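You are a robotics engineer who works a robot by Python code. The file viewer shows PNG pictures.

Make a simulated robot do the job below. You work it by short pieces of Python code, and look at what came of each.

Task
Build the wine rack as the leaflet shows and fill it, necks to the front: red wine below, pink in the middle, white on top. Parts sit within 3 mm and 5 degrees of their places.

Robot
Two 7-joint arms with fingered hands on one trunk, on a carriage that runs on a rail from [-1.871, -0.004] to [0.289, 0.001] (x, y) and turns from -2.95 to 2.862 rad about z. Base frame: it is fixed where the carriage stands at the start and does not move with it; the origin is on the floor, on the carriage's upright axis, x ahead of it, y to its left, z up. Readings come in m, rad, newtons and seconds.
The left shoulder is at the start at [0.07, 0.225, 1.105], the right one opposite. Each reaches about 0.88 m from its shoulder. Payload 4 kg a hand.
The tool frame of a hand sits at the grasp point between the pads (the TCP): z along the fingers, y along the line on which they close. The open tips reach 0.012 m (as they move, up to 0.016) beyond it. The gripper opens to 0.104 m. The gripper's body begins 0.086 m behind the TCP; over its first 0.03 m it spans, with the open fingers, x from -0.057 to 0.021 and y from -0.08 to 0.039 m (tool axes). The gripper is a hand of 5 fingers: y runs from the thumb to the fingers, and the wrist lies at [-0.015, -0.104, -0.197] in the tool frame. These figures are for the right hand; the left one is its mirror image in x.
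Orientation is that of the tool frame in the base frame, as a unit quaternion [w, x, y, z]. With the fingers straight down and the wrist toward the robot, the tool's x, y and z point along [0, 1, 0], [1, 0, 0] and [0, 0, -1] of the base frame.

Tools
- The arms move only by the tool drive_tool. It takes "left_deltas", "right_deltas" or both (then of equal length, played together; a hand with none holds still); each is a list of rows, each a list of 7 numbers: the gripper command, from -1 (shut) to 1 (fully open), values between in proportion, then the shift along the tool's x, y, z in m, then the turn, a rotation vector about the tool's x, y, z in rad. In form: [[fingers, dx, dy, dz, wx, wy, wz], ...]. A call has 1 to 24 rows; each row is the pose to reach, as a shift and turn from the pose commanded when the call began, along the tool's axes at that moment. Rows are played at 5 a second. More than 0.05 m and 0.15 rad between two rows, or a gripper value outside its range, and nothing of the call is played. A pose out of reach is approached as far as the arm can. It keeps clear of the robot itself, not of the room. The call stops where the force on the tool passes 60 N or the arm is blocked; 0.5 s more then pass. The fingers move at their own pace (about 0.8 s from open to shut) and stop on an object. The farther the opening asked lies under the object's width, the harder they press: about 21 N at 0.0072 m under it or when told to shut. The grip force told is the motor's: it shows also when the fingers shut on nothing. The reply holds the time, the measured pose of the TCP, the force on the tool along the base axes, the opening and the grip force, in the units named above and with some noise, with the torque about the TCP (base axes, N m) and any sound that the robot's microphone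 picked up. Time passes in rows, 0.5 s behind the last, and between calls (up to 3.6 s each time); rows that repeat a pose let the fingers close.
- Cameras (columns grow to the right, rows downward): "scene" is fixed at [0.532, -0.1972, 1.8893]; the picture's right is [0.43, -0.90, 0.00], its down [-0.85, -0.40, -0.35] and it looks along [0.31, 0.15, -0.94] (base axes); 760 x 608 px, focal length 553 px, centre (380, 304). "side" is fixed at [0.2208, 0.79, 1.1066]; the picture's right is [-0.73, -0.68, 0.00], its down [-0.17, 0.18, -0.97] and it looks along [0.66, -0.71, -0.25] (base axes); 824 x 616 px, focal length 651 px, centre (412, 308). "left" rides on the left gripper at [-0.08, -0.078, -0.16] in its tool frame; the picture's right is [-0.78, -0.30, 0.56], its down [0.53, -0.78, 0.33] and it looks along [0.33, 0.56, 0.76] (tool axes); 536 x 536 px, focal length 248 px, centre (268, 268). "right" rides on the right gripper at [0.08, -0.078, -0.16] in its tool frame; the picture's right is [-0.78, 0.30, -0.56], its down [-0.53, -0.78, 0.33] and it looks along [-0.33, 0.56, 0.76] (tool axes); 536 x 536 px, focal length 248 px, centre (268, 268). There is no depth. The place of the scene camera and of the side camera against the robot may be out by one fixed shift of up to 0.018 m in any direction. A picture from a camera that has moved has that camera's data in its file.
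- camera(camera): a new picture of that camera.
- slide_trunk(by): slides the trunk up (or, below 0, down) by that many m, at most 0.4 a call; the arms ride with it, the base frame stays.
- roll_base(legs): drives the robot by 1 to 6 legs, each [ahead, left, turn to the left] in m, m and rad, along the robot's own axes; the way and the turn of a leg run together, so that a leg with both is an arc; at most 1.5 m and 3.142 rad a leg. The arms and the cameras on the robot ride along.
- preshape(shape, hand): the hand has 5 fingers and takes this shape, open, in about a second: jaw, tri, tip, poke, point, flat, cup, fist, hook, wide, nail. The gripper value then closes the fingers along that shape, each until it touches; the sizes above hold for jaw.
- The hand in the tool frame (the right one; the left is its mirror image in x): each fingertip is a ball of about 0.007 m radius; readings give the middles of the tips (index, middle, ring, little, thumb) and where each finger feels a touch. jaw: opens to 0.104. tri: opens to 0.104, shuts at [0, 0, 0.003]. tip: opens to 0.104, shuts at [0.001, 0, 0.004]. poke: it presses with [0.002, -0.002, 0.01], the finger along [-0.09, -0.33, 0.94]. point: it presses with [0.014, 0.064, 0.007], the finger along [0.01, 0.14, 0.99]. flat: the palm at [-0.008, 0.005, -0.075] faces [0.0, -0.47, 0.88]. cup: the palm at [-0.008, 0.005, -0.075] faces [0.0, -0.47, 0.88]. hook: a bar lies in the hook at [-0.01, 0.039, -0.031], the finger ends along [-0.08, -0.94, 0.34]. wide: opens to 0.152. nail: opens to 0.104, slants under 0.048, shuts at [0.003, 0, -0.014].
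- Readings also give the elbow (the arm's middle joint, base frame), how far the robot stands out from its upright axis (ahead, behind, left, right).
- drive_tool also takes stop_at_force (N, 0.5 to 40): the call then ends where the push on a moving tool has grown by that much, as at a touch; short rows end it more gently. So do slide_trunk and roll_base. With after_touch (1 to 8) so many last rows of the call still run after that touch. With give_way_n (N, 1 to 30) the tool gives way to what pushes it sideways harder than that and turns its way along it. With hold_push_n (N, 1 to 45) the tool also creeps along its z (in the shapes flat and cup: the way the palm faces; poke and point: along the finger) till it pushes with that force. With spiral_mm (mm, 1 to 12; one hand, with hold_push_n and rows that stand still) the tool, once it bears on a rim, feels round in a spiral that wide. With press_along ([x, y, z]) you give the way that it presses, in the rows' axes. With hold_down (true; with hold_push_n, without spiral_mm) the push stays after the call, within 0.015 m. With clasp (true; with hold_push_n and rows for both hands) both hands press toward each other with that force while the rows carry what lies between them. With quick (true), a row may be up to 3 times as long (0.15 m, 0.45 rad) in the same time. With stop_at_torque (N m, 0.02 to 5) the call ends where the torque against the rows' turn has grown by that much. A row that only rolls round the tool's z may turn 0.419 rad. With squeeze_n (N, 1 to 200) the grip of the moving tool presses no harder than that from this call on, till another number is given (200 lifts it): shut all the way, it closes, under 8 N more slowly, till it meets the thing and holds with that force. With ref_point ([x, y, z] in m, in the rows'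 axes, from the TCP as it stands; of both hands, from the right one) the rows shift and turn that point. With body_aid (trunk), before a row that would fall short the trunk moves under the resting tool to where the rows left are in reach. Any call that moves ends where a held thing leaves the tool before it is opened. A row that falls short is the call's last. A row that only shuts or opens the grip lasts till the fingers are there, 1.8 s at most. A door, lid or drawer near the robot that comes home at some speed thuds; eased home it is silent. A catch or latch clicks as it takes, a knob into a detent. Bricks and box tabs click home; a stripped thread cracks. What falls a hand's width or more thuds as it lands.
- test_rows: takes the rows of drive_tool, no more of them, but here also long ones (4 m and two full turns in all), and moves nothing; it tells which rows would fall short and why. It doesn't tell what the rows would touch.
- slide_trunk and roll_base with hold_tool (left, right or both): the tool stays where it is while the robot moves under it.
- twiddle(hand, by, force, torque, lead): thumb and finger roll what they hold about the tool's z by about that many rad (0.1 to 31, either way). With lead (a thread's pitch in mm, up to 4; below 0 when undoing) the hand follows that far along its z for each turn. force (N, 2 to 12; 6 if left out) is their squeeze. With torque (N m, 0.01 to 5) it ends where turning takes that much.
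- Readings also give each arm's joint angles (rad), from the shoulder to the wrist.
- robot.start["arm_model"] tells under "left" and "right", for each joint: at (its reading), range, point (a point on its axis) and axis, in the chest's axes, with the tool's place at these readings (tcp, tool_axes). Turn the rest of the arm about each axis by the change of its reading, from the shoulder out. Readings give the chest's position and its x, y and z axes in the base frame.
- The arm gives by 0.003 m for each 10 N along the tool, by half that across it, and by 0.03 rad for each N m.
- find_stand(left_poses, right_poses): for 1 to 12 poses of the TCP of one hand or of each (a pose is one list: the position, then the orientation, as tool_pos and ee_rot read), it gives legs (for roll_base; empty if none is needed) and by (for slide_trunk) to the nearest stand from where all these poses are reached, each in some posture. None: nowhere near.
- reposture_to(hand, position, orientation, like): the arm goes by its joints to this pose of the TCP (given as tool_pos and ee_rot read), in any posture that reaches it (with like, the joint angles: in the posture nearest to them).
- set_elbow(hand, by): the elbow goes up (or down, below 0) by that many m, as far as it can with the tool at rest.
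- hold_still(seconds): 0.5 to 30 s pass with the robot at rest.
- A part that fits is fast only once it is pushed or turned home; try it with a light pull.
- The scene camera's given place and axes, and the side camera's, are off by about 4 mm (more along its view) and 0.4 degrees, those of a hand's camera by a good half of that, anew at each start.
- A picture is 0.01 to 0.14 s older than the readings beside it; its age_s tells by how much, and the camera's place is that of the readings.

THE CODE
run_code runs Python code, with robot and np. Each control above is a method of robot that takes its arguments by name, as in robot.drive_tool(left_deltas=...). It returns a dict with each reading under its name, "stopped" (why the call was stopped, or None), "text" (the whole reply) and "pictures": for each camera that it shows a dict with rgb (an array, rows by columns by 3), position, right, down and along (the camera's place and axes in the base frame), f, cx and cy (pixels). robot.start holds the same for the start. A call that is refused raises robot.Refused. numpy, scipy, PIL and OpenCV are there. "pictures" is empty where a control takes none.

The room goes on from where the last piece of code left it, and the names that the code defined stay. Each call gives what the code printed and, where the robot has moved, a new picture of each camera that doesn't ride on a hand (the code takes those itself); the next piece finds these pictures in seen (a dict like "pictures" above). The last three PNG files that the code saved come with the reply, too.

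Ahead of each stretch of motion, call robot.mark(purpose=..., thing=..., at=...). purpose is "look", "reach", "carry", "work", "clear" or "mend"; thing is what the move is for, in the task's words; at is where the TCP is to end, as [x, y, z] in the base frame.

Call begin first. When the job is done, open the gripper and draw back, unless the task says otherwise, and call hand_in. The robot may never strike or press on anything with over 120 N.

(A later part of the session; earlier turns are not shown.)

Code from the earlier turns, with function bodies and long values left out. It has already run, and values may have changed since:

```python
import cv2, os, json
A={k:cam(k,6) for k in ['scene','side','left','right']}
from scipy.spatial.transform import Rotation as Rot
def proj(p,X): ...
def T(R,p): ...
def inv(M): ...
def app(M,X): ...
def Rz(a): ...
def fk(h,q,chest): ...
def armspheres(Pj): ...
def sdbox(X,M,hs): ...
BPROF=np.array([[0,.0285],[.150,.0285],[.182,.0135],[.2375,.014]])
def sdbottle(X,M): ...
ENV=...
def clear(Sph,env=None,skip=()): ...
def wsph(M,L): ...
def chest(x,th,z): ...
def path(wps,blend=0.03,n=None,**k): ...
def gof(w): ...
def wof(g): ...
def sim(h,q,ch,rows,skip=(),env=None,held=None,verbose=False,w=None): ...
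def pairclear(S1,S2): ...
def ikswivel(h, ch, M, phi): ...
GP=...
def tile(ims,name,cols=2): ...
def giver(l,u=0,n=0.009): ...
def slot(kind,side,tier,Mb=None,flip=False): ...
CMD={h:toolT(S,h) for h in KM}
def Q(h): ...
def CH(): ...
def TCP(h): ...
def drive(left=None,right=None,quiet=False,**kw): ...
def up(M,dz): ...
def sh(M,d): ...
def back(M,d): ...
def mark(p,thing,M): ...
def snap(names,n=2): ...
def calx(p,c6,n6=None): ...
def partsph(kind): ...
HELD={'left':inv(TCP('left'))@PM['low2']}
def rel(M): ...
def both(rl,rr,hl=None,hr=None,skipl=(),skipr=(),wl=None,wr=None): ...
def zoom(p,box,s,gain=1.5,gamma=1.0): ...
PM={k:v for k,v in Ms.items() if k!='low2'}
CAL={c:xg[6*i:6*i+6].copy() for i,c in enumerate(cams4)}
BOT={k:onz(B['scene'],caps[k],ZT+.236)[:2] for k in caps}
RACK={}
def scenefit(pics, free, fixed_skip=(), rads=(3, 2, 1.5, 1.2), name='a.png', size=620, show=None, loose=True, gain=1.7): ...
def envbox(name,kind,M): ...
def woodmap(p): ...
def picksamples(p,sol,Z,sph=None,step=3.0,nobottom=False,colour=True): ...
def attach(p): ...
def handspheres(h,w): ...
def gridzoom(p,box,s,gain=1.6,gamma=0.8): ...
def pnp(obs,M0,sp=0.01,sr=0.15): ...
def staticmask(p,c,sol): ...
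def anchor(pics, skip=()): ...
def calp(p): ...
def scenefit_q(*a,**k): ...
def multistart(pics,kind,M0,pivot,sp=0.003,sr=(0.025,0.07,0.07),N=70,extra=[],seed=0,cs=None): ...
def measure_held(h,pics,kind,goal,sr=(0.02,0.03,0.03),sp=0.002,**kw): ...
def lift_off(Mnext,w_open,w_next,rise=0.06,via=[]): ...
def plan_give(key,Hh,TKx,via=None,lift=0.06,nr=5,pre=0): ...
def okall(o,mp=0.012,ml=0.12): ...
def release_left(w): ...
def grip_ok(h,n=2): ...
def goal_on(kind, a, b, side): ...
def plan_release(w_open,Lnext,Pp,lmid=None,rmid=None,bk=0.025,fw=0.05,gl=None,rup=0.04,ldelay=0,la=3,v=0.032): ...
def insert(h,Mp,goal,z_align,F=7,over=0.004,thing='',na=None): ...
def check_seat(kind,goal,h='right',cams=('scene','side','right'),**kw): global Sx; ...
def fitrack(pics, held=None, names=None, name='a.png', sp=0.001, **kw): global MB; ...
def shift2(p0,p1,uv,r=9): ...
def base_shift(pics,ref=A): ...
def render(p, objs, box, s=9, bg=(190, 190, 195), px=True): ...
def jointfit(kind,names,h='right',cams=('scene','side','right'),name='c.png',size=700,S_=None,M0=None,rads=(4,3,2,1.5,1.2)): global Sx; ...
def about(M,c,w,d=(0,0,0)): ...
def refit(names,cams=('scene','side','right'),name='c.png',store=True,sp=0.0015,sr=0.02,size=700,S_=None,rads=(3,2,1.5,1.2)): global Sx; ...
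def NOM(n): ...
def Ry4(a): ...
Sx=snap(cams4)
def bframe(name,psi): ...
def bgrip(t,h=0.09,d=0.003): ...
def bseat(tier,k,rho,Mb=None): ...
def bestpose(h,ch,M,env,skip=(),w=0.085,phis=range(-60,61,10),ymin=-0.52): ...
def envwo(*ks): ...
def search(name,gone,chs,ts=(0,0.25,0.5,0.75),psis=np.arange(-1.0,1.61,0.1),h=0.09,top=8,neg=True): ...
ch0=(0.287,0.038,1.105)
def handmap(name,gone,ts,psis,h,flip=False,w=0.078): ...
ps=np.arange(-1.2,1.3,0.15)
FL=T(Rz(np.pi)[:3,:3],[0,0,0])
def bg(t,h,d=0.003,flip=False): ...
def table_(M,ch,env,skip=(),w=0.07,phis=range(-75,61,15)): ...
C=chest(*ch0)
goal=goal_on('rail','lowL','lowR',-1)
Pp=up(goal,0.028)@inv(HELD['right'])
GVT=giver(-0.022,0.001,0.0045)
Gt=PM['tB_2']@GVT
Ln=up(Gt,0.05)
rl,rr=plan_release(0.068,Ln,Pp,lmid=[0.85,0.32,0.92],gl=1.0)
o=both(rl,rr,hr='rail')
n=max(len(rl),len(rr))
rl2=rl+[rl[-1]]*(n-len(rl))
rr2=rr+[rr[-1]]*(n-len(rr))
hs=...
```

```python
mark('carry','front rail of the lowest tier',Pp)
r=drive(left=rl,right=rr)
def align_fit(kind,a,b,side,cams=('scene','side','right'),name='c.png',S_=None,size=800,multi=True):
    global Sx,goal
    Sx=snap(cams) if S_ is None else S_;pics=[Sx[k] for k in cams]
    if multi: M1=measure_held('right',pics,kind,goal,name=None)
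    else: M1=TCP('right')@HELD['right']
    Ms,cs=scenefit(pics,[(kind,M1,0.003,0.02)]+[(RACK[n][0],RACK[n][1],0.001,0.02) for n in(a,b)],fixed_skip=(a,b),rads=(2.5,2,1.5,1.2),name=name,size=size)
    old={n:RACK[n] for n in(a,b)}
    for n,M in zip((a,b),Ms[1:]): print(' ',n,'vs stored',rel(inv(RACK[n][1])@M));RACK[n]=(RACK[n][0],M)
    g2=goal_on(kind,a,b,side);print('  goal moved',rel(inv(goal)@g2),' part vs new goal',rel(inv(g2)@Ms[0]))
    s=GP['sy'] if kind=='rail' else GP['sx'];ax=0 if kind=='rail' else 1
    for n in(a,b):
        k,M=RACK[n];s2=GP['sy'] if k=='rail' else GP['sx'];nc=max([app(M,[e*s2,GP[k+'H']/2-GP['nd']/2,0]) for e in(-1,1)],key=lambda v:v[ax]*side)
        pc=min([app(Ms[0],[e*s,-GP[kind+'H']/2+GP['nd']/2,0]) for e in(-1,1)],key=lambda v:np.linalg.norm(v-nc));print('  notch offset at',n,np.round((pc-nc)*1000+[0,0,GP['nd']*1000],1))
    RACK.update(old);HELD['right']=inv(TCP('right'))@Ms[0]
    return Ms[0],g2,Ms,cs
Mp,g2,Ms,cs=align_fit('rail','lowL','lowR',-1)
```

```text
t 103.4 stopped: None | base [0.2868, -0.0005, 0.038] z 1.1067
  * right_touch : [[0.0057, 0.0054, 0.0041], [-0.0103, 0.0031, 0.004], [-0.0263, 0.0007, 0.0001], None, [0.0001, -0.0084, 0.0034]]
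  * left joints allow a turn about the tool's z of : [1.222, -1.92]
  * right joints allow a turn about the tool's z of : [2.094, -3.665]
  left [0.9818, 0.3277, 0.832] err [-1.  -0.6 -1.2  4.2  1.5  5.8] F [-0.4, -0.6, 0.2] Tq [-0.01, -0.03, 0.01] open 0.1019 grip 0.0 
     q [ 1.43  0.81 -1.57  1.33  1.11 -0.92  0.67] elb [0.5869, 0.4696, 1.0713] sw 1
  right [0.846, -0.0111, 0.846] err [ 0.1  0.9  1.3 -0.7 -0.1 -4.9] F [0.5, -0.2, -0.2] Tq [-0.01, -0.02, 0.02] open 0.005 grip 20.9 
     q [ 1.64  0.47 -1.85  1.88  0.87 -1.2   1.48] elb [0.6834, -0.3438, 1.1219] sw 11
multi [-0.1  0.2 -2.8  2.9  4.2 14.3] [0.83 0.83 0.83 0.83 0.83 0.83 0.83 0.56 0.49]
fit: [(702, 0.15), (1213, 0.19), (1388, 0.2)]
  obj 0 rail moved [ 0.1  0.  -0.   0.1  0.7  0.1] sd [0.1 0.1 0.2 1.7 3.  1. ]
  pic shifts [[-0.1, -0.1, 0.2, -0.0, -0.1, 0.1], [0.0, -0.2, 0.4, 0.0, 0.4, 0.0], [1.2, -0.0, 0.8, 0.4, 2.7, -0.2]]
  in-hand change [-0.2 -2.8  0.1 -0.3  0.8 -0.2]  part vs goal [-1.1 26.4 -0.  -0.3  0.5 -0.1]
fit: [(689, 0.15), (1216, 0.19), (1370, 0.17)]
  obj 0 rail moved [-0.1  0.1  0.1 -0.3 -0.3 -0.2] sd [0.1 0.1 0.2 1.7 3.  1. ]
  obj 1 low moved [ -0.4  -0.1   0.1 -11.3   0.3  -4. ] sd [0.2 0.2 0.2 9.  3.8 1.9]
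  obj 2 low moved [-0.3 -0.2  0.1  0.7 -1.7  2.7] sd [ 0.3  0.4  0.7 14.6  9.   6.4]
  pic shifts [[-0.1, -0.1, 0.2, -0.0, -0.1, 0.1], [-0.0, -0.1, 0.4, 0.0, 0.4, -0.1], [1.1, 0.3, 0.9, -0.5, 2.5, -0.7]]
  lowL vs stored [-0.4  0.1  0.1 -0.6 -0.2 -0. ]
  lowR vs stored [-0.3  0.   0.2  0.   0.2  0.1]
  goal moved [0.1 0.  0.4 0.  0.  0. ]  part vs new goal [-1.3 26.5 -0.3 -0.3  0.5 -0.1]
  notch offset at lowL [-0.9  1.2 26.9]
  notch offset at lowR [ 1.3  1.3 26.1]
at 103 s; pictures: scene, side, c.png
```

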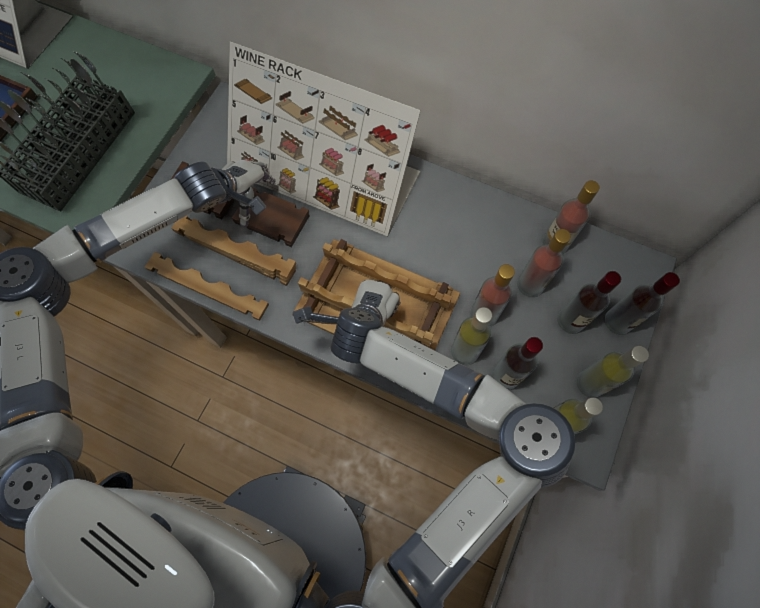

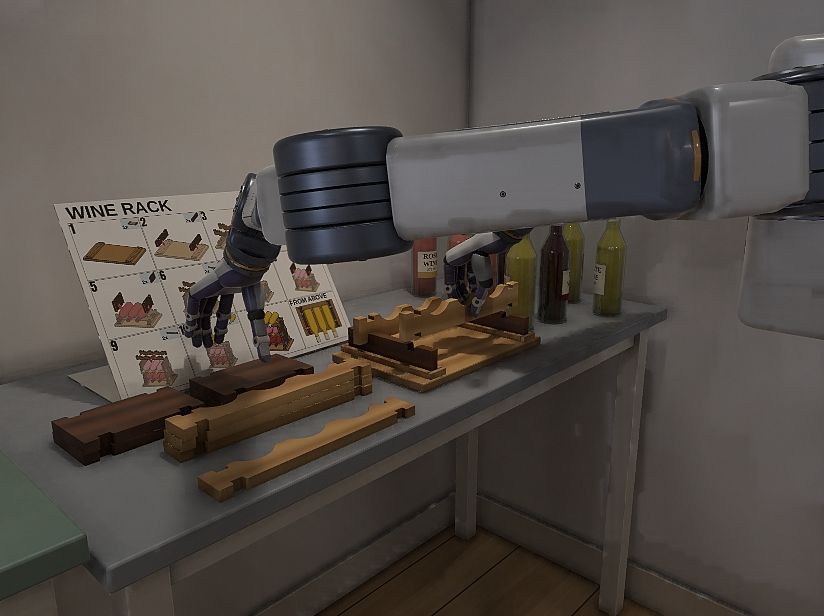

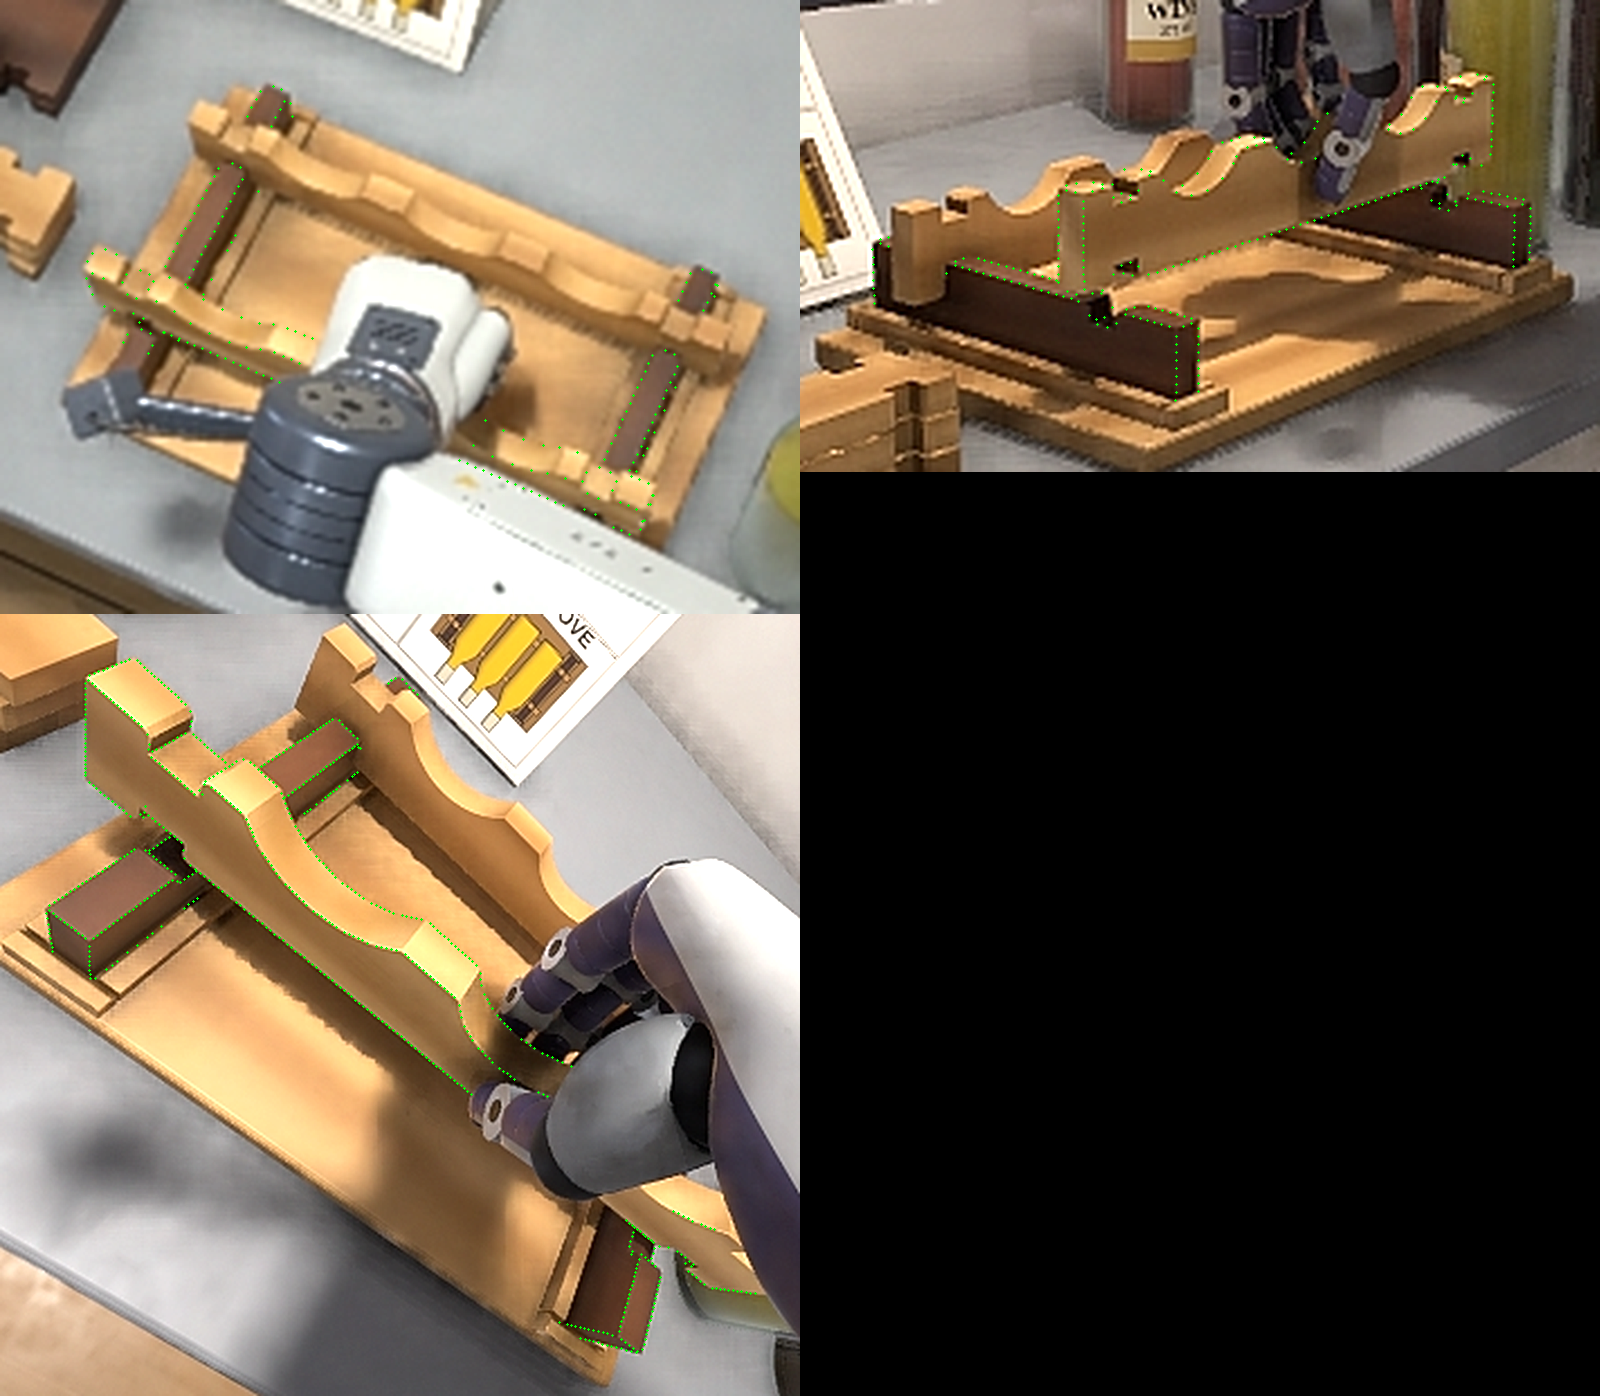

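```python
goal=g2
r=insert('right',Mp,goal,0.020,F=7,over=0.004,thing='front rail of the lowest tier',na=2)
Mp,g2,Ms,cs=align_fit('rail','lowL','lowR',-1,multi=False,size=600)
```

```text
t 105.4 stopped: None | base [0.2868, -0.0005, 0.038] z 1.1066
  * right_touch : [[0.0064, 0.0056, 0.0043], [-0.0101, 0.0032, 0.0046], [-0.027, 0.0002, 0.0004], None, [-0.0013, -0.0104, 0.0027]]
  * right joints allow a turn about the tool's z of : [1.92, -0.873]
  right [0.8451, -0.0104, 0.818] err [-0.4  2.9  3.7  4.5  1.9 -5.6] F [0.2, 0.4, 4.9] Tq [-0.03, -0.04, 0.0] open 0.0051 grip 20.6 
     q [ 1.58  0.46 -1.87  1.86  0.79 -1.19  1.52] elb [0.6866, -0.3408, 1.1045] sw 11
went down 28.0 of 26.5
fit: [(715, 0.15), (1173, 0.19), (1448, 0.21)]
  obj 0 rail moved [ 0.1 -2.1  1.4 -6.  -5.5  0.3] sd [0.1 0.1 0.2 1.9 3.1 1.1]
  obj 1 low moved [-0.4 -0.1  0.  -5.6 -1.3 -5.5] sd [0.2 0.2 0.2 8.5 3.7 1.8]
  obj 2 low moved [-0.4 -0.4  0.2  0.2 -5.4  3.6] sd [ 0.3  0.4  0.7 13.7  8.1  6.7]
  pic shifts [[-0.0, -0.2, 0.3, -0.0, -0.1, 0.1], [-0.1, -0.0, 0.4, 0.1, 0.4, -0.1], [0.5, 0.8, -1.0, 0.2, 1.1, -0.0]]
  lowL vs stored [-0.4  0.   0.1 -0.3 -0.3  0.1]
  lowR vs stored [-0.4  0.2  0.4  0.   0.2  0.3]
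  goal moved [ 0.1 -0.1  0.1  0.  -0.   0. ]  part vs new goal [ 0.  -0.   0.3  0.2 -0.   0. ]
  notch offset at lowL [-0.2 -0.3  0.1]
  notch offset at lowR [-0.3  0.1 -0.1]
at 105 s; pictures: scene, side, c.png
```

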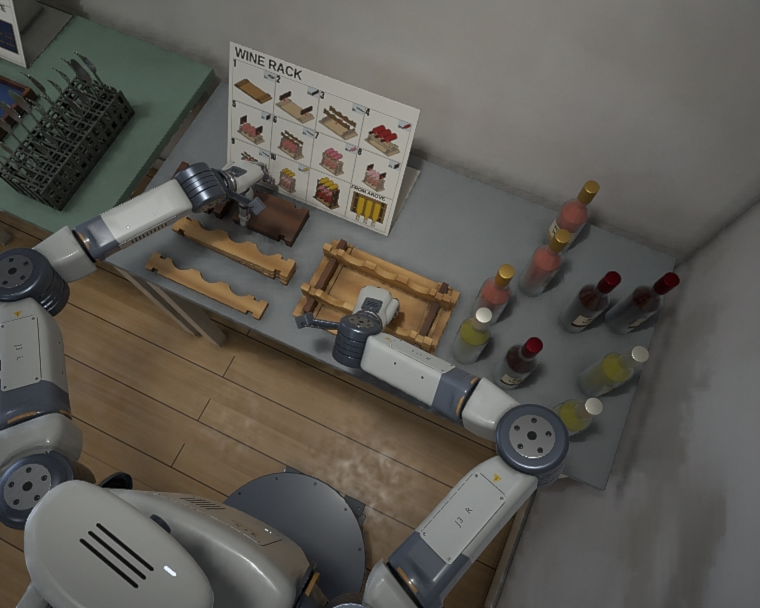

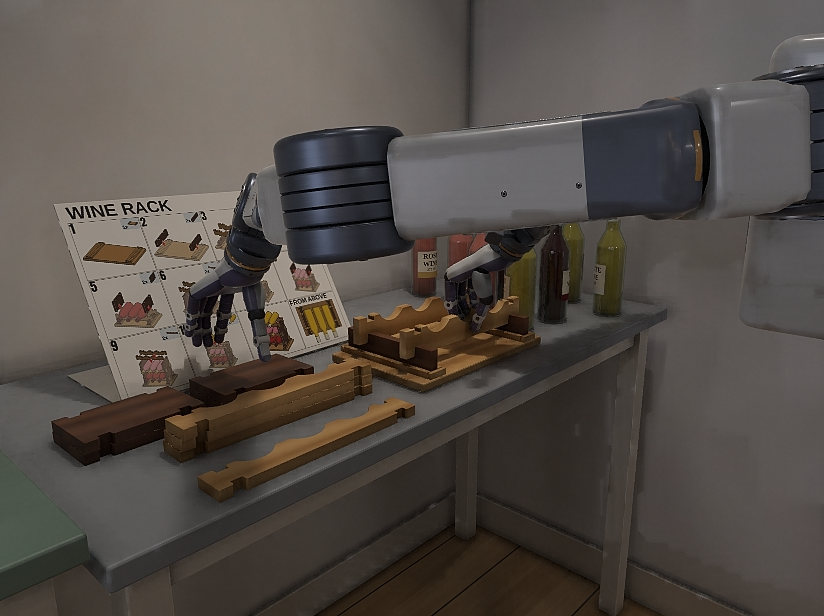

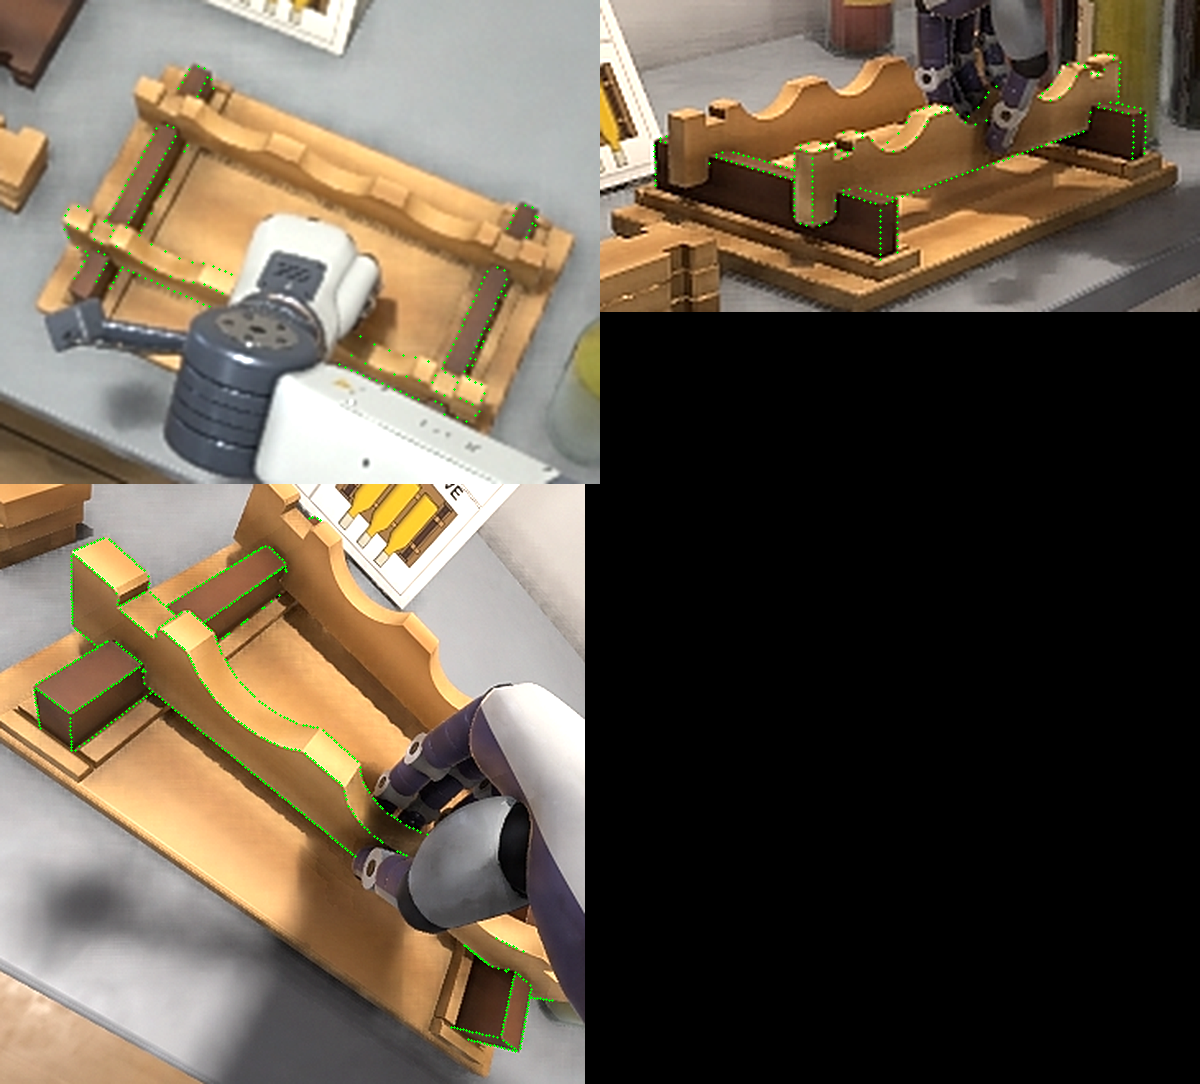

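```python
RACK['r0F']=('rail',Mp);envbox('r0F','rail',Mp)
def bsil(c,M,prof=None,n=None):
    # silhouette points of a bottle in picture c
    prof=BPROF if prof is None else prof
    zs=np.linspace(prof[0,0],prof[-1,0],n or 80);rs=np.interp(zs,prof[:,0],prof[:,1]);dr=np.gradient(rs,zs)
    C=app(inv(M),np.array(c['position']));D=np.hypot(C[0],C[1]);ph=np.arctan2(C[1],C[0]);P_=[]
    for z,r_,d in zip(zs,rs,dr):
        v=(r_+d*(C[2]-z))/D
        if abs(v)<1:
            for s in(-1,1): a=ph+s*np.arccos(v);P_.append([r_*np.cos(a),r_*np.sin(a),z])
    for z,r_ in(prof[0],prof[-1]):
        for a in np.linspace(0,2*np.pi,30): P_.append([r_*np.cos(a),r_*np.sin(a),z])
    return proj(c,app(M,np.array(P_)))
def bover(c,Ms_,box=None,size=800,gain=1.6,gamma=0.8,prof=None,pad=12):
    uv=np.vstack([bsil(c,M,prof) for M in Ms_]);H,W=c['rgb'].shape[:2]
    if box is None: box=(max(0,int(uv[:,0].min())-pad),max(0,int(uv[:,1].min())-pad),min(W,int(uv[:,0].max())+pad),min(H,int(uv[:,1].max())+pad))
    s=size/max(box[2]-box[0],box[3]-box[1]);im=zoom(c,box,s,gain,gamma).copy()
    for u in (uv-box[:2])*s: cv2.circle(im,(int(u[0]),int(u[1])),1,(0,255,0),-1)
    return im
print(A.keys())
bs=[ENV[k][1] for k in BOT]
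tile([bover(calx(A['scene'],CAL['scene']),bs,size=950),bover(calx(A['side'],CAL['side']),bs,size=950)],'c.png')
```

```text
dict_keys(['scene', 'side', 'left', 'right'])
at 105 s; pictures: c.png
```

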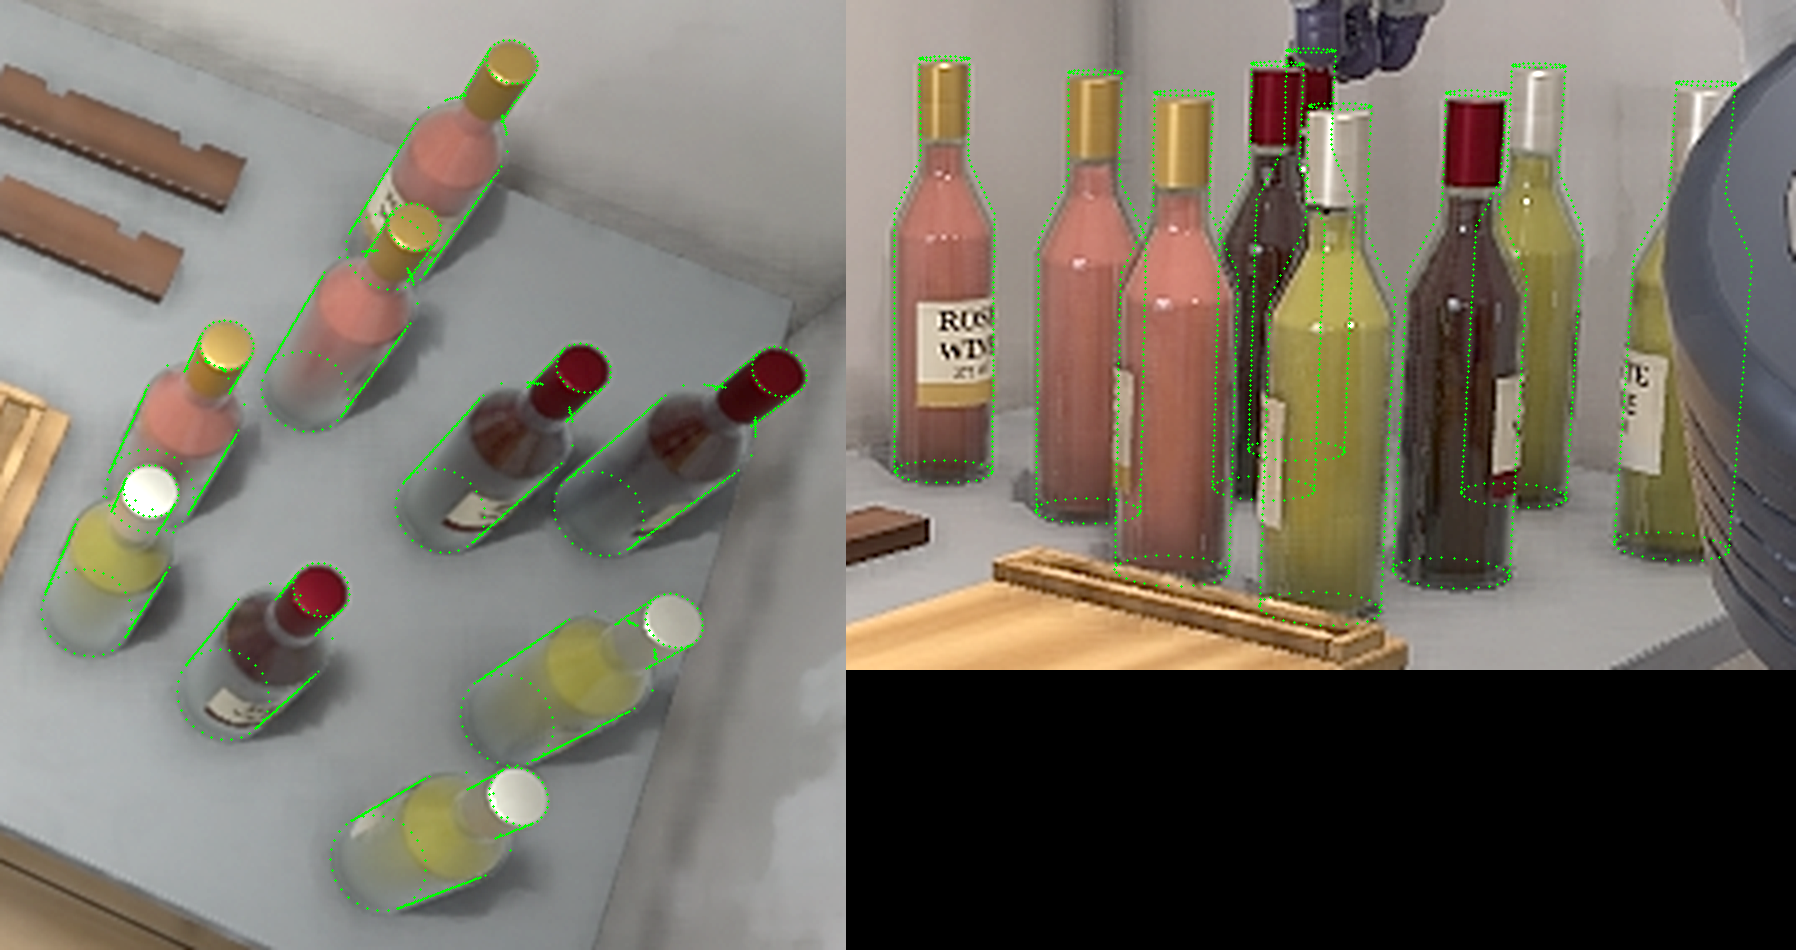

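```python
from scipy.optimize import minimize
BPROF=np.array([[0,.0287],[.148,.0287],[.182,.0135],[.2355,.014]])
def botlocal():
    return np.array([[0,0,z,r_] for z,r_ in[(0.0287,.0287),(0.05,.0287),(0.07,.0287),(0.09,.0287),(0.11,.0287),(0.13,.0287),(0.145,.0287),(0.17,.018),(0.19,.0145),(0.208,.0145),(0.224,.0145)]]+[[.021*np.cos(a),.021*np.sin(a),.007,.0085] for a in np.arange(8)*np.pi/4])
def clearall(S_,env,skip=()):
    d=np.full(len(S_),9.0);lo=S_[:,:3].min(0)-0.25;hi=S_[:,:3].max(0)+0.25
    for k,(t,M,hs) in env.items():
        if k in skip: continue
        d=np.minimum(d,sdbox(S_[:,:3],M,hs) if t=='box' else sdbottle(S_[:,:3],M))
    return d-S_[:,3]
def bez(M0,M1,x,rvec=None,n=24):
    # smooth curve M0->M1: cubic Bezier in position, turn along rvec with adjustable timing and a sideways bulge
    u=np.linspace(0,1,n)[:,None];p0,p1=M0[:3,3],M1[:3,3];a=p0+(p1-p0)/3+x[:3];b=p0+(p1-p0)*2/3+x[3:6]
    P_=(1-u)**3*p0+3*u*(1-u)**2*a+3*u**2*(1-u)*b+u**3*p1
    f=3*u*(1-u)**2*(1/3+x[6]*3)+3*u**2*(1-u)*(2/3+x[7]*3)+u**3
    R_=Rot.from_rotvec(4*u*(1-u)*x[8:11]*3)*Rot.from_rotvec(f*rvec)*Rot.from_matrix(M0[:3,:3])
    return P_,R_
def optpath(M0,M1,L,env,c=0.025,long=None,seed=0,tries=4,skip=(),x0=None,wrot=1.0,extra=None):
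    rvec=Rot.from_matrix(M1[:3,:3]@M0[:3,:3].T).as_rotvec()
    if long is not None and rvec@long<0: a=np.linalg.norm(rvec);rvec=rvec*(a-2*np.pi)/a
    def dist(x):
        P_,R_=bez(M0,M1,x,rvec);X=np.einsum('nij,kj->nki',R_.as_matrix(),L[:,:3])+P_[:,None];S_=np.c_[X.reshape(-1,3),np.tile(L[:,3],len(P_))]
        return P_,R_,clearall(S_,env,skip).reshape(len(P_),-1).min(1)
    d0=dist(np.zeros(11))[2];u=np.linspace(0,1,len(d0));tg=np.minimum(c,np.minimum(d0[0]+u*0.1,d0[-1]+(1-u)*0.1))
    def cost(x):
        P_,R_,d=dist(x);dp=np.linalg.norm(np.diff(P_,axis=0),axis=1);dr=(R_[1:]*R_[:-1].inv()).magnitude()*0.32*wrot
        return np.hypot(dp,dr).sum()+0.3*dp.sum()+300*(np.maximum(0,tg-d)**2).sum()+2*np.maximum(0,tg-d).sum()+0.5*x[6:]@x[6:]+0.1*x[:6]@x[:6]+(extra(P_,R_) if extra else 0)
    rng=np.random.default_rng(seed);best=None
    for k in range(tries):
        xs=(np.r_[0,0,.1,0,0,.1,np.zeros(5)] if x0 is None else np.array(x0,float))+rng.normal(size=11)*np.r_[np.ones(6)*0.06,np.ones(5)*0.01]*(k>0)
        s=minimize(cost,xs,method='BFGS',options=dict(maxiter=40,eps=1e-4))
        if best is None or s.fun<best.fun: best=s
    P_,R_,d=dist(best.x);print('opt cost %.3f minclear %.3f'%(best.fun,d.min()),np.round(best.x,3))
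    P_,R_=bez(M0,M1,best.x,rvec,n=14);return [T(R,p) for R,p in zip(R_.as_matrix(),P_)]
TB,HB=0.92,0.10
import time
t0=time.time()
G1=bframe('R1',0.15)@bgrip(TB,HB);pre=back(G1,0.075)
print('grasp clear',clear(wsph(G1,handspheres('right',0.078)),ENV,('R1',)),clear(wsph(pre,handspheres('right',0.078)),ENV))
R0=TCP('right').copy();R0[:3,:3]=CMD['right'][:3,:3];R0[:2,3]=CMD['right'][:2,3]
mid=optpath(up(R0,0.05),pre,handspheres('right',0.07),ENV,c=0.028);print(time.time()-t0)
g0=gof(0.04);g1=gof(0.08)
rr=[(R0,g0)]*2+path([(R0,g0)]+[(M,g0+(g1-g0)*i/13) for i,M in enumerate(mid)],blend=0.03,a=1)
o=sim('right',Q('right'),CH(),rr,skip=('r0F',),verbose=True)
```

```text
grasp clear (0.016658349742360582, 'W1', 40) (0.022372586888102557, 'W3', 15)
opt cost 0.754 minclear 0.020 [-0.04   0.019  0.008 -0.103 -0.079  0.063 -0.006  0.033  0.001 -0.005 -0.024]
43.566965103149414
0 [ 0.8455 -0.0133  0.818 ] [ 1.58  0.47 -1.87  1.87  0.79 -1.19  1.51] [ 0.6833 -0.3449  1.104 ] 0.000 (0.030925834252161742, 'r0B', 15) (0.10034856637893615, 'W3', 4)
1 [ 0.8455 -0.0133  0.818 ] [ 1.58  0.47 -1.87  1.87  0.79 -1.19  1.51] [ 0.6833 -0.3449  1.104 ] 0.000 (0.030925834252161742, 'r0B', 15) (0.10034856637893615, 'W3', 4)
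2 [ 0.8454 -0.0133  0.8396] [ 1.62  0.48 -1.85  1.88  0.84 -1.21  1.49] [ 0.6821 -0.3474  1.1163] 0.000 (0.04095040958341754, 'r0B', 15) (0.1076870351664199, 'W3', 4)
3 [ 0.8396 -0.0246  0.8712] [ 1.67  0.52 -1.81  1.95  0.87 -1.28  1.55] [ 0.676  -0.3601  1.131 ] 0.000 (0.064814307627895, 'r0B', 12) (0.11660011108364816, 'W3', 4)
4 [ 0.8294 -0.0452  0.8779] [ 1.67  0.57 -1.81  2.04  0.82 -1.36  1.7 ] [ 0.6679 -0.377   1.1302] 0.000 (0.07021740811132954, 'lowR', 20) (0.11608356372231403, 'W3', 4)
5 [ 0.8193 -0.0678  0.885 ] [ 1.66  0.63 -1.8   2.13  0.77 -1.44  1.84] [ 0.6584 -0.3944  1.1289] 0.000 (0.06654981350696593, 'lowR', 20) (0.1178788628222212, 'W3', 4)
6 [ 0.8096 -0.0922  0.8925] [ 1.66  0.69 -1.8   2.21  0.74 -1.52  1.97] [ 0.6474 -0.412   1.1275] 0.000 (0.05137990610202983, 'W1', 25) (0.11002364066256017, 'wallR', 4)
7 [ 0.8006 -0.1179  0.9003] [ 1.66  0.76 -1.79  2.28  0.72 -1.59  2.08] [ 0.6346 -0.4297  1.1258] 0.000 (0.039642222657060654, 'W1', 24) (0.09229646008785759, 'wallR', 4)
8 [ 0.7925 -0.1445  0.9079] [ 1.66  0.82 -1.78  2.34  0.7  -1.66  2.19] [ 0.6201 -0.4474  1.1238] 0.000 (0.03468342127427686, 'W1', 14) (0.07464049729452722, 'wallR', 4)
9 [ 0.7857 -0.1718  0.9153] [ 1.65  0.89 -1.77  2.39  0.69 -1.71  2.29] [ 0.6037 -0.4647  1.1218] 0.000 (0.033002472872686435, 'W1', 0) (0.05734790519306705, 'wallR', 4)
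10 [ 0.7807 -0.1994  0.922 ] [ 1.65  0.96 -1.76  2.43  0.68 -1.75  2.38] [ 0.5858 -0.4811  1.1195] 0.000 (0.035978510395952686, 'W1', 0) (0.04088612104629548, 'wallR', 4)
11 [ 0.7782 -0.227   0.9276] [ 1.64  1.04 -1.75  2.45  0.67 -1.78  2.46] [ 0.567  -0.4961  1.1171] 0.000 (0.050827080522435245, 'W1', 0) (0.025943853194333524, 'wallR', 4)
12 [ 0.779  -0.2539  0.9315] [ 1.64  1.1  -1.74  2.45  0.66 -1.8   2.53] [ 0.5487 -0.5086  1.1146] 0.000 (0.03878442984853499, 'R1', 0) (0.01341648378838041, 'wallR', 4)
13 [ 0.7847 -0.2794  0.9327] [ 1.62  1.15 -1.73  2.43  0.66 -1.8   2.61] [ 0.5338 -0.5176  1.1119] 0.000 (0.03169506241048182, 'R1', 0) (0.004390350679591329, 'wallR', 4)
14 [ 0.7987 -0.302   0.9292] [ 1.6   1.18 -1.72  2.37  0.65 -1.78  2.68] [ 0.5267 -0.5216  1.1086] 0.000 (0.028630492297135282, 'R1', 0) (0.00044109044460845237, 'wallR', 4)
15 [ 0.8155 -0.3139  0.9225] [ 1.58  1.17 -1.72  2.31  0.64 -1.76  2.74] [ 0.5298 -0.5199  1.1056] 0.000 (0.024817852896899154, 'R1', 0) (0.0021105113435789385, 'wallR', 4)
16 [ 0.8261 -0.3189  0.9179] [ 1.57  1.15 -1.72  2.26  0.64 -1.75  2.77] [ 0.5336 -0.5178  1.1037] 0.000 (0.02202773135380736, 'W3', 15) (0.004236056193228269, 'wallR', 4)
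right n 17 err 0.0000 lim 0.06 | hand 0.022 W3 s15 r16 | arm 0.000 wallR s4 r14 | q [ 1.57  1.15 -1.72  2.26  0.64 -1.75  2.77] elb [ 0.53 -0.52  1.1 ]
at 105 s; pictures: none, as the robot has not moved
```

```python
print(ENV['wallR'][1][:3,3], ENV['wallR'][2])
def elbow_est(P_,R_,phi=0.19,ch=None):
    ch=CH() if ch is None else ch
    w=P_+R_.apply([-0.015,-0.1044,-0.1972]);s=app(ch,[0.07,-0.225,0]);d=np.linalg.norm(w-s,axis=1)[:,None];l1=np.hypot(.34,.02);l2=np.hypot(.32,.02)
    u=(w-s)/d;a=(l1*l1-l2*l2+d*d)/(2*d);rr=np.sqrt(np.maximum(l1*l1-a*a,0));upv=np.array([0,0,1.])-u*u[:,2:];upv/=np.linalg.norm(upv,axis=1)[:,None];out=-np.cross(upv,u)
    return s+a*u+rr*(out*np.cos(phi)+upv*np.sin(phi)),w,d[:,0]
def elbpen(ymin=-0.497,phi=0.19,env=None,c=0.025,ch=None):
    def f(P_,R_):
        e,w,d=elbow_est(P_,R_,phi,ch);v=np.maximum(0,ymin-e[:,1]);v2=np.maximum(0,d-0.645);pen=300*(v@v+v2@v2)+v.sum()
        if env:
            S_=np.vstack([np.c_[e*(1-t)+w*t,np.full(len(e),0.056-0.012*t)] for t in(0.35,0.6,0.8)]);v=np.maximum(0,c-clearall(S_,env));pen+=300*v@v+v.sum()
        return pen
    return f
def near(env,lo,hi):
    out={}
    for k,(t,M,hs) in env.items():
        if k in('wallR','table','wallB') or (np.all(M[:2,3]>lo) and np.all(M[:2,3]<hi)): out[k]=(t,M,hs)
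    return out
def ENVR(*gone): return near(envwo('rimL','rimR','base',*gone),(0.7,-0.7),(1.3,0.2))
for psi in(-0.1,0,0.1):
  for t in(0.92,1.0):
    G1=bframe('R1',psi)@bgrip(t,HB);pre=sh(G1,Rz(psi)[:3,:3]@np.array([-0.015,0,0.06]))
    print(psi,t,[('%.3f %s'%clear(wsph(M,handspheres('right',0.078)),ENV,('R1',))[:2],'%.3f'%clear(wsph(M,handspheres('right',0.078)),{'R1':ENV['R1']})[0],round(elbow_est(M[None,:3,3],Rot.from_matrix(M[None,:3,:3]))[0][0,1],3)) for M in(G1,pre)])
```

```text
[ 0.  -1.6  1. ] [3. 1. 2.]
-0.1 0.92 [('0.014 W1', '0.001', np.float64(-0.465)), ('0.018 W1', '0.012', np.float64(-0.473))]
-0.1 1.0 [('0.014 W1', '-0.001', np.float64(-0.462)), ('0.018 W1', '0.012', np.float64(-0.47))]
0 0.92 [('0.015 W1', '0.001', np.float64(-0.476)), ('0.020 W1', '0.012', np.float64(-0.485))]
0 1.0 [('0.015 W1', '-0.001', np.float64(-0.473)), ('0.020 W1', '0.012', np.float64(-0.482))]
0.1 0.92 [('0.016 W1', '0.001', np.float64(-0.488)), ('0.023 W1', '0.012', np.float64(-0.497))]
0.1 1.0 [('0.016 W1', '-0.001', np.float64(-0.484)), ('0.023 W1', '0.012', np.float64(-0.493))]
at 105 s; pictures: none, as the robot has not moved
```

```python
def sdb2(X,M):
    Y=(X-M[:3,3])@M[:3,:3];p=np.c_[np.hypot(Y[:,0],Y[:,1]),Y[:,2]];V=np.r_[[[0,0]],BPROF[:,::-1],[[0,BPROF[-1,0]]]];d=np.full(len(p),9.)
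    for a,b in zip(V[:-1],V[1:]):
        t=np.clip((p-a)@(b-a)/((b-a)@(b-a)),0,1);d=np.minimum(d,np.linalg.norm(p-a-t[:,None]*(b-a),axis=1))
    ins=(p[:,1]>0)&(p[:,1]<BPROF[-1,0])&(p[:,0]<np.interp(p[:,1],BPROF[:,0],BPROF[:,1]));return np.where(ins,-d,d)
for t in(0.6,0.7,0.8,0.9,1.0):
    s='t %.1f '%t
    for h,d in((0.095,0),(0.105,0),(0.105,0.003),(0.115,0),(0.115,0.003)):
        S_=wsph(bgrip(t,h,d),handspheres('right',0.057));dd=sdb2(S_[:,:3],np.eye(4))-S_[:,3]
        s+=' | h%.3f d%.3f idx %4.1f th %4.1f palm %4.1f'%(h,d,dd[6:10].min()*1000,dd[43:50].min()*1000,dd[50:].min()*1000)
    print(s)
def bestpsi(nm,gone,t,h=0.105,d=0.0,w=0.078):
    env=envwo(*gone);out=[]
    for psi in np.arange(-0.8,1.3,0.04):
        G=bframe(nm,psi)@bgrip(t,h,d);c=clear(np.r_[wsph(G,handspheres('right',w)),wsph(up(G,0.03),handspheres('right',w)),wsph(up(G,0.07),handspheres('right',w))],env,(nm,));out.append((c[0],psi,c[1],c[2]%69))
    return out
for nm,gone in(('R1',()),('R2',('R1',)),('R3',('R1','R2'))):
    for t in(0.6,0.7,0.8,0.9):
        o=bestpsi(nm,gone,t);b=max(o);print(nm,t,'best %.3f psi %.2f %s s%d'%b,'range',[round(float(a[1]),2) for a in o if a[0]>min(0.012,b[0]-0.003)])
```

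```text
t 0.6  | h0.095 d0.000 idx  7.2 th  7.2 palm 22.7 | h0.105 d0.000 idx  7.2 th  7.2 palm 23.7 | h0.105 d0.003 idx  6.0 th  5.9 palm 20.9 | h0.115 d0.000 idx  7.2 th  7.2 palm 27.1 | h0.115 d0.003 idx  6.0 th  5.9 palm 24.5
t 0.7  | h0.095 d0.000 idx  6.2 th  6.5 palm 17.8 | h0.105 d0.000 idx  6.2 th  6.5 palm 20.7 | h0.105 d0.003 idx  4.7 th  5.3 palm 18.1 | h0.115 d0.000 idx  6.2 th  6.5 palm 24.8 | h0.115 d0.003 idx  4.9 th  5.3 palm 22.2
t 0.8  | h0.095 d0.000 idx  4.3 th  5.8 palm 13.6 | h0.105 d0.000 idx  4.3 th  5.8 palm 17.7 | h0.105 d0.003 idx  2.7 th  4.7 palm 15.1 | h0.115 d0.000 idx  5.2 th  5.8 palm 21.8 | h0.115 d0.003 idx  3.7 th  4.7 palm 19.2
t 0.9  | h0.095 d0.000 idx  2.3 th  5.1 palm  9.9 | h0.105 d0.000 idx  2.3 th  5.1 palm 14.0 | h0.105 d0.003 idx  1.0 th  3.7 palm 11.5 | h0.115 d0.000 idx  4.2 th  5.1 palm 18.1 | h0.115 d0.003 idx  3.0 th  4.1 palm 15.5
t 1.0  | h0.095 d0.000 idx -0.9 th  2.8 palm  5.7 | h0.105 d0.000 idx  0.5 th  3.0 palm  9.7 | h0.105 d0.003 idx -0.5 th  1.2 palm  7.3 | h0.115 d0.000 idx  3.3 th  4.5 palm 13.6 | h0.115 d0.003 idx  2.3 th  3.4 palm 10.9
R1 0.6 best 0.023 psi 0.36 W1 s40 range [-0.28, -0.24, -0.2, -0.16, -0.12, -0.08, -0.04, 0.0, 0.04, 0.08, 0.12, 0.16, 0.2, 0.24, 0.28, 0.32, 0.36, 0.4, 0.44, 0.48, 0.52, 0.56]
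R1 0.7 best 0.023 psi 0.36 W1 s40 range [-0.28, -0.24, -0.2, -0.16, -0.12, -0.08, -0.04, 0.0, 0.04, 0.08, 0.12, 0.16, 0.2, 0.24, 0.28, 0.32, 0.36, 0.4, 0.44, 0.48, 0.52, 0.56]
R1 0.8 best 0.024 psi 0.40 W3 s28 range [-0.4, -0.36, -0.32, -0.28, -0.24, -0.2, -0.16, -0.12, -0.08, -0.04, 0.0, 0.04, 0.08, 0.12, 0.16, 0.2, 0.24, 0.28, 0.32, 0.36, 0.4, 0.44, 0.48, 0.52, 0.56]
R1 0.9 best 0.025 psi 0.40 W1 s40 range [-0.4, -0.36, -0.32, -0.28, -0.24, -0.2, -0.16, -0.12, -0.08, -0.04, 0.0, 0.04, 0.08, 0.12, 0.16, 0.2, 0.24, 0.28, 0.32, 0.36, 0.4, 0.44, 0.48, 0.52, 0.56, 0.6]
R2 0.6 best 0.015 psi 0.04 W1 s64 range [0.04, 0.08]
R2 0.7 best 0.015 psi 0.08 W2 s58 range [0.04, 0.08, 0.12]
R2 0.8 best 0.017 psi 0.08 W2 s58 range [0.04, 0.08, 0.12]
R2 0.9 best 0.018 psi 0.08 W2 s58 range [0.0, 0.04, 0.08, 0.12, 0.16, 0.2]
R3 0.6 best 0.022 psi -0.52 W2 s58 range [-0.6, -0.56, -0.52, -0.48, -0.44, -0.4, -0.36, -0.32, -0.28, -0.24]
R3 0.7 best 0.023 psi -0.52 P2 s64 range [-0.56, -0.52, -0.48, -0.44, -0.4, -0.36, -0.32, -0.28, -0.24, -0.2, -0.16, -0.12]
R3 0.8 best 0.023 psi -0.48 P2 s64 range [-0.52, -0.48, -0.44, -0.4, -0.36, -0.32, -0.28, -0.24, -0.2, -0.16, -0.12, -0.08, -0.04]
R3 0.9 best 0.024 psi -0.40 W2 s58 range [-0.48, -0.44, -0.4, -0.36, -0.32, -0.28, -0.24, -0.2, -0.16, -0.12, -0.08, -0.04, 0.0, 0.04, 0.08]
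at 105 s; pictures: none, as the robot has not moved
```

```python
TB,HB,DB=0.7,0.10,0.001
def bpre(G,psi,z=0.07,b=0.012): return sh(G,Rz(psi)[:3,:3]@np.array([-b,0,z]))
psi=0.0;G1=bframe('R1',psi)@bgrip(TB,HB,DB);pre=bpre(G1,psi)
env=ENVR();print(list(env))
Lh=handspheres('right',0.075)[[0,2,5,7,9,10,12,15,17,19,20,22,25,27,29,30,32,35,37,39,40,42,44,46,48,50,52,54,56,58,60,61,62,63,64,66,67,68]]
t0=time.time()
mid=optpath(up(R0,0.045),pre,Lh,env,c=0.025,tries=2,x0=[0,0,0.15,0,0,0.2,0,0,0,0,0],extra=elbpen(-0.497,env=env));print(time.time()-t0)
g0=gof(0.04);g1=gof(0.08)
rr=[(R0,g0)]*2+path([(R0,g0)]+[(M,g0+(g1-g0)*i/13) for i,M in enumerate(mid)],blend=0.03,a=1)
o=sim('right',Q('right'),CH(),rr,skip=('r0F',),verbose=True)
```

```text
['table', 'wallR', 'wallB', 'P3', 'P2', 'P1', 'W1', 'R1', 'R2', 'R3', 'W2', 'W3', 'lowR', 'lowL', 'r0B', 'r0F']
opt cost 0.822 minclear 0.012 [-0.005  0.056 -0.004 -0.138 -0.068  0.088 -0.041  0.051 -0.013 -0.002 -0.015]
18.370129823684692
0 [ 0.8455 -0.0133  0.818 ] [ 1.58  0.47 -1.87  1.87  0.79 -1.19  1.51] [ 0.6833 -0.3449  1.104 ] 0.000 (0.030925834252161742, 'r0B', 15) (0.10034856637893615, 'W3', 4)
1 [ 0.8455 -0.0133  0.818 ] [ 1.58  0.47 -1.87  1.87  0.79 -1.19  1.51] [ 0.6833 -0.3449  1.104 ] 0.000 (0.030925834252161742, 'r0B', 15) (0.10034856637893615, 'W3', 4)
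2 [ 0.8454 -0.0134  0.8403] [ 1.62  0.48 -1.85  1.88  0.84 -1.21  1.49] [ 0.6821 -0.3476  1.1167] 0.000 (0.041393529390564475, 'r0B', 15) (0.10789434093353033, 'W3', 4)
3 [ 0.8431 -0.0253  0.8681] [ 1.66  0.51 -1.82  1.95  0.84 -1.28  1.58] [ 0.6766 -0.3591  1.1283] 0.000 (0.06038667416976867, 'r0B', 12) (0.11463614154618766, 'W3', 4)
4 [ 0.8374 -0.0441  0.8765] [ 1.66  0.56 -1.81  2.03  0.78 -1.37  1.73] [ 0.6699 -0.3736  1.1276] 0.000 (0.07007884501673717, 'lowR', 20) (0.11393534132422496, 'W3', 4)
5 [ 0.8301 -0.065   0.8858] [ 1.66  0.61 -1.81  2.11  0.72 -1.45  1.87] [ 0.6617 -0.389   1.1264] 0.000 (0.06717481604928772, 'W1', 34) (0.11491963272573914, 'W3', 4)
6 [ 0.8222 -0.0871  0.8955] [ 1.65  0.66 -1.8   2.19  0.68 -1.54  2.  ] [ 0.6526 -0.4043  1.1248] 0.000 (0.05116669519281419, 'W1', 32) (0.11769741076666708, 'W3', 4)
7 [ 0.8143 -0.11    0.9051] [ 1.65  0.72 -1.8   2.26  0.64 -1.62  2.13] [ 0.6428 -0.4191  1.1226] 0.000 (0.039953321610224274, 'W1', 23) (0.10294833073177896, 'wallR', 4)
8 [ 0.8069 -0.1333  0.9144] [ 1.64  0.77 -1.79  2.32  0.6  -1.7   2.24] [ 0.6323 -0.4331  1.1199] 0.000 (0.03407524836795163, 'W1', 21) (0.08886924291932859, 'wallR', 4)
9 [ 0.8005 -0.1569  0.9232] [ 1.63  0.82 -1.78  2.37  0.57 -1.78  2.35] [ 0.6212 -0.4465  1.1169] 0.000 (0.030506204056402163, 'W1', 10) (0.07545034220784992, 'wallR', 4)
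10 [ 0.7953 -0.1808  0.9313] [ 1.62  0.87 -1.77  2.41  0.55 -1.84  2.46] [ 0.6094 -0.4593  1.1136] 0.000 (0.029881558161557666, 'W1', 0) (0.06267333912058189, 'wallR', 4)
11 [ 0.7921 -0.2046  0.9383] [ 1.6   0.92 -1.76  2.44  0.53 -1.89  2.56] [ 0.5972 -0.4714  1.1102] 0.000 (0.03846848620907251, 'W1', 0) (0.0506402844633574, 'wallR', 4)
12 [ 0.7914 -0.2283  0.9439] [ 1.59  0.97 -1.74  2.45  0.51 -1.93  2.65] [ 0.5847 -0.4824  1.1067] 0.000 (0.05007204786993217, 'R1', 10) (0.03961252938448186, 'wallR', 4)
13 [ 0.7944 -0.2516  0.9475] [ 1.57  1.02 -1.73  2.45  0.5  -1.95  2.74] [ 0.5727 -0.4919  1.1031] 0.000 (0.037244751787219685, 'R1', 0) (0.030072124428001626, 'wallR', 4)
14 [ 0.8031 -0.2742  0.9479] [ 1.55  1.05 -1.71  2.41  0.48 -1.95  2.83] [ 0.5629 -0.4991  1.0993] 0.000 (0.02732668285629527, 'R1', 0) (0.02289504592416021, 'wallR', 4)
15 [ 0.8217 -0.2953  0.9428] [ 1.52  1.07 -1.69  2.34  0.47 -1.92  2.92] [ 0.5583 -0.5021  1.0944] 0.000 (0.020738335431106824, 'R1', 0) (0.019898327751667402, 'wallR', 4)
16 [ 0.8442 -0.3075  0.9338] [ 1.49  1.05 -1.68  2.25  0.47 -1.88  2.98] [ 0.5614 -0.4997  1.0896] 0.000 (0.016687560707771106, 'R1', 0) (0.022311976545147674, 'wallR', 4)
17 [ 0.857  -0.3125  0.9282] [ 1.43  1.04 -1.62  2.2   0.44 -1.86  2.98] [ 0.5631 -0.4976  1.0787] 0.000 (0.014192921907363421, 'R1', 10) (0.024388166096593736, 'wallR', 4)
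right n 18 err 0.0000 lim 0.02 | hand 0.014 R1 s10 r17 | arm 0.020 wallR s4 r15 | q [ 1.43  1.04 -1.62  2.2   0.44 -1.86  2.98] elb [ 0.56 -0.5   1.08]
at 105 s; pictures: none, as the robot has not moved
```

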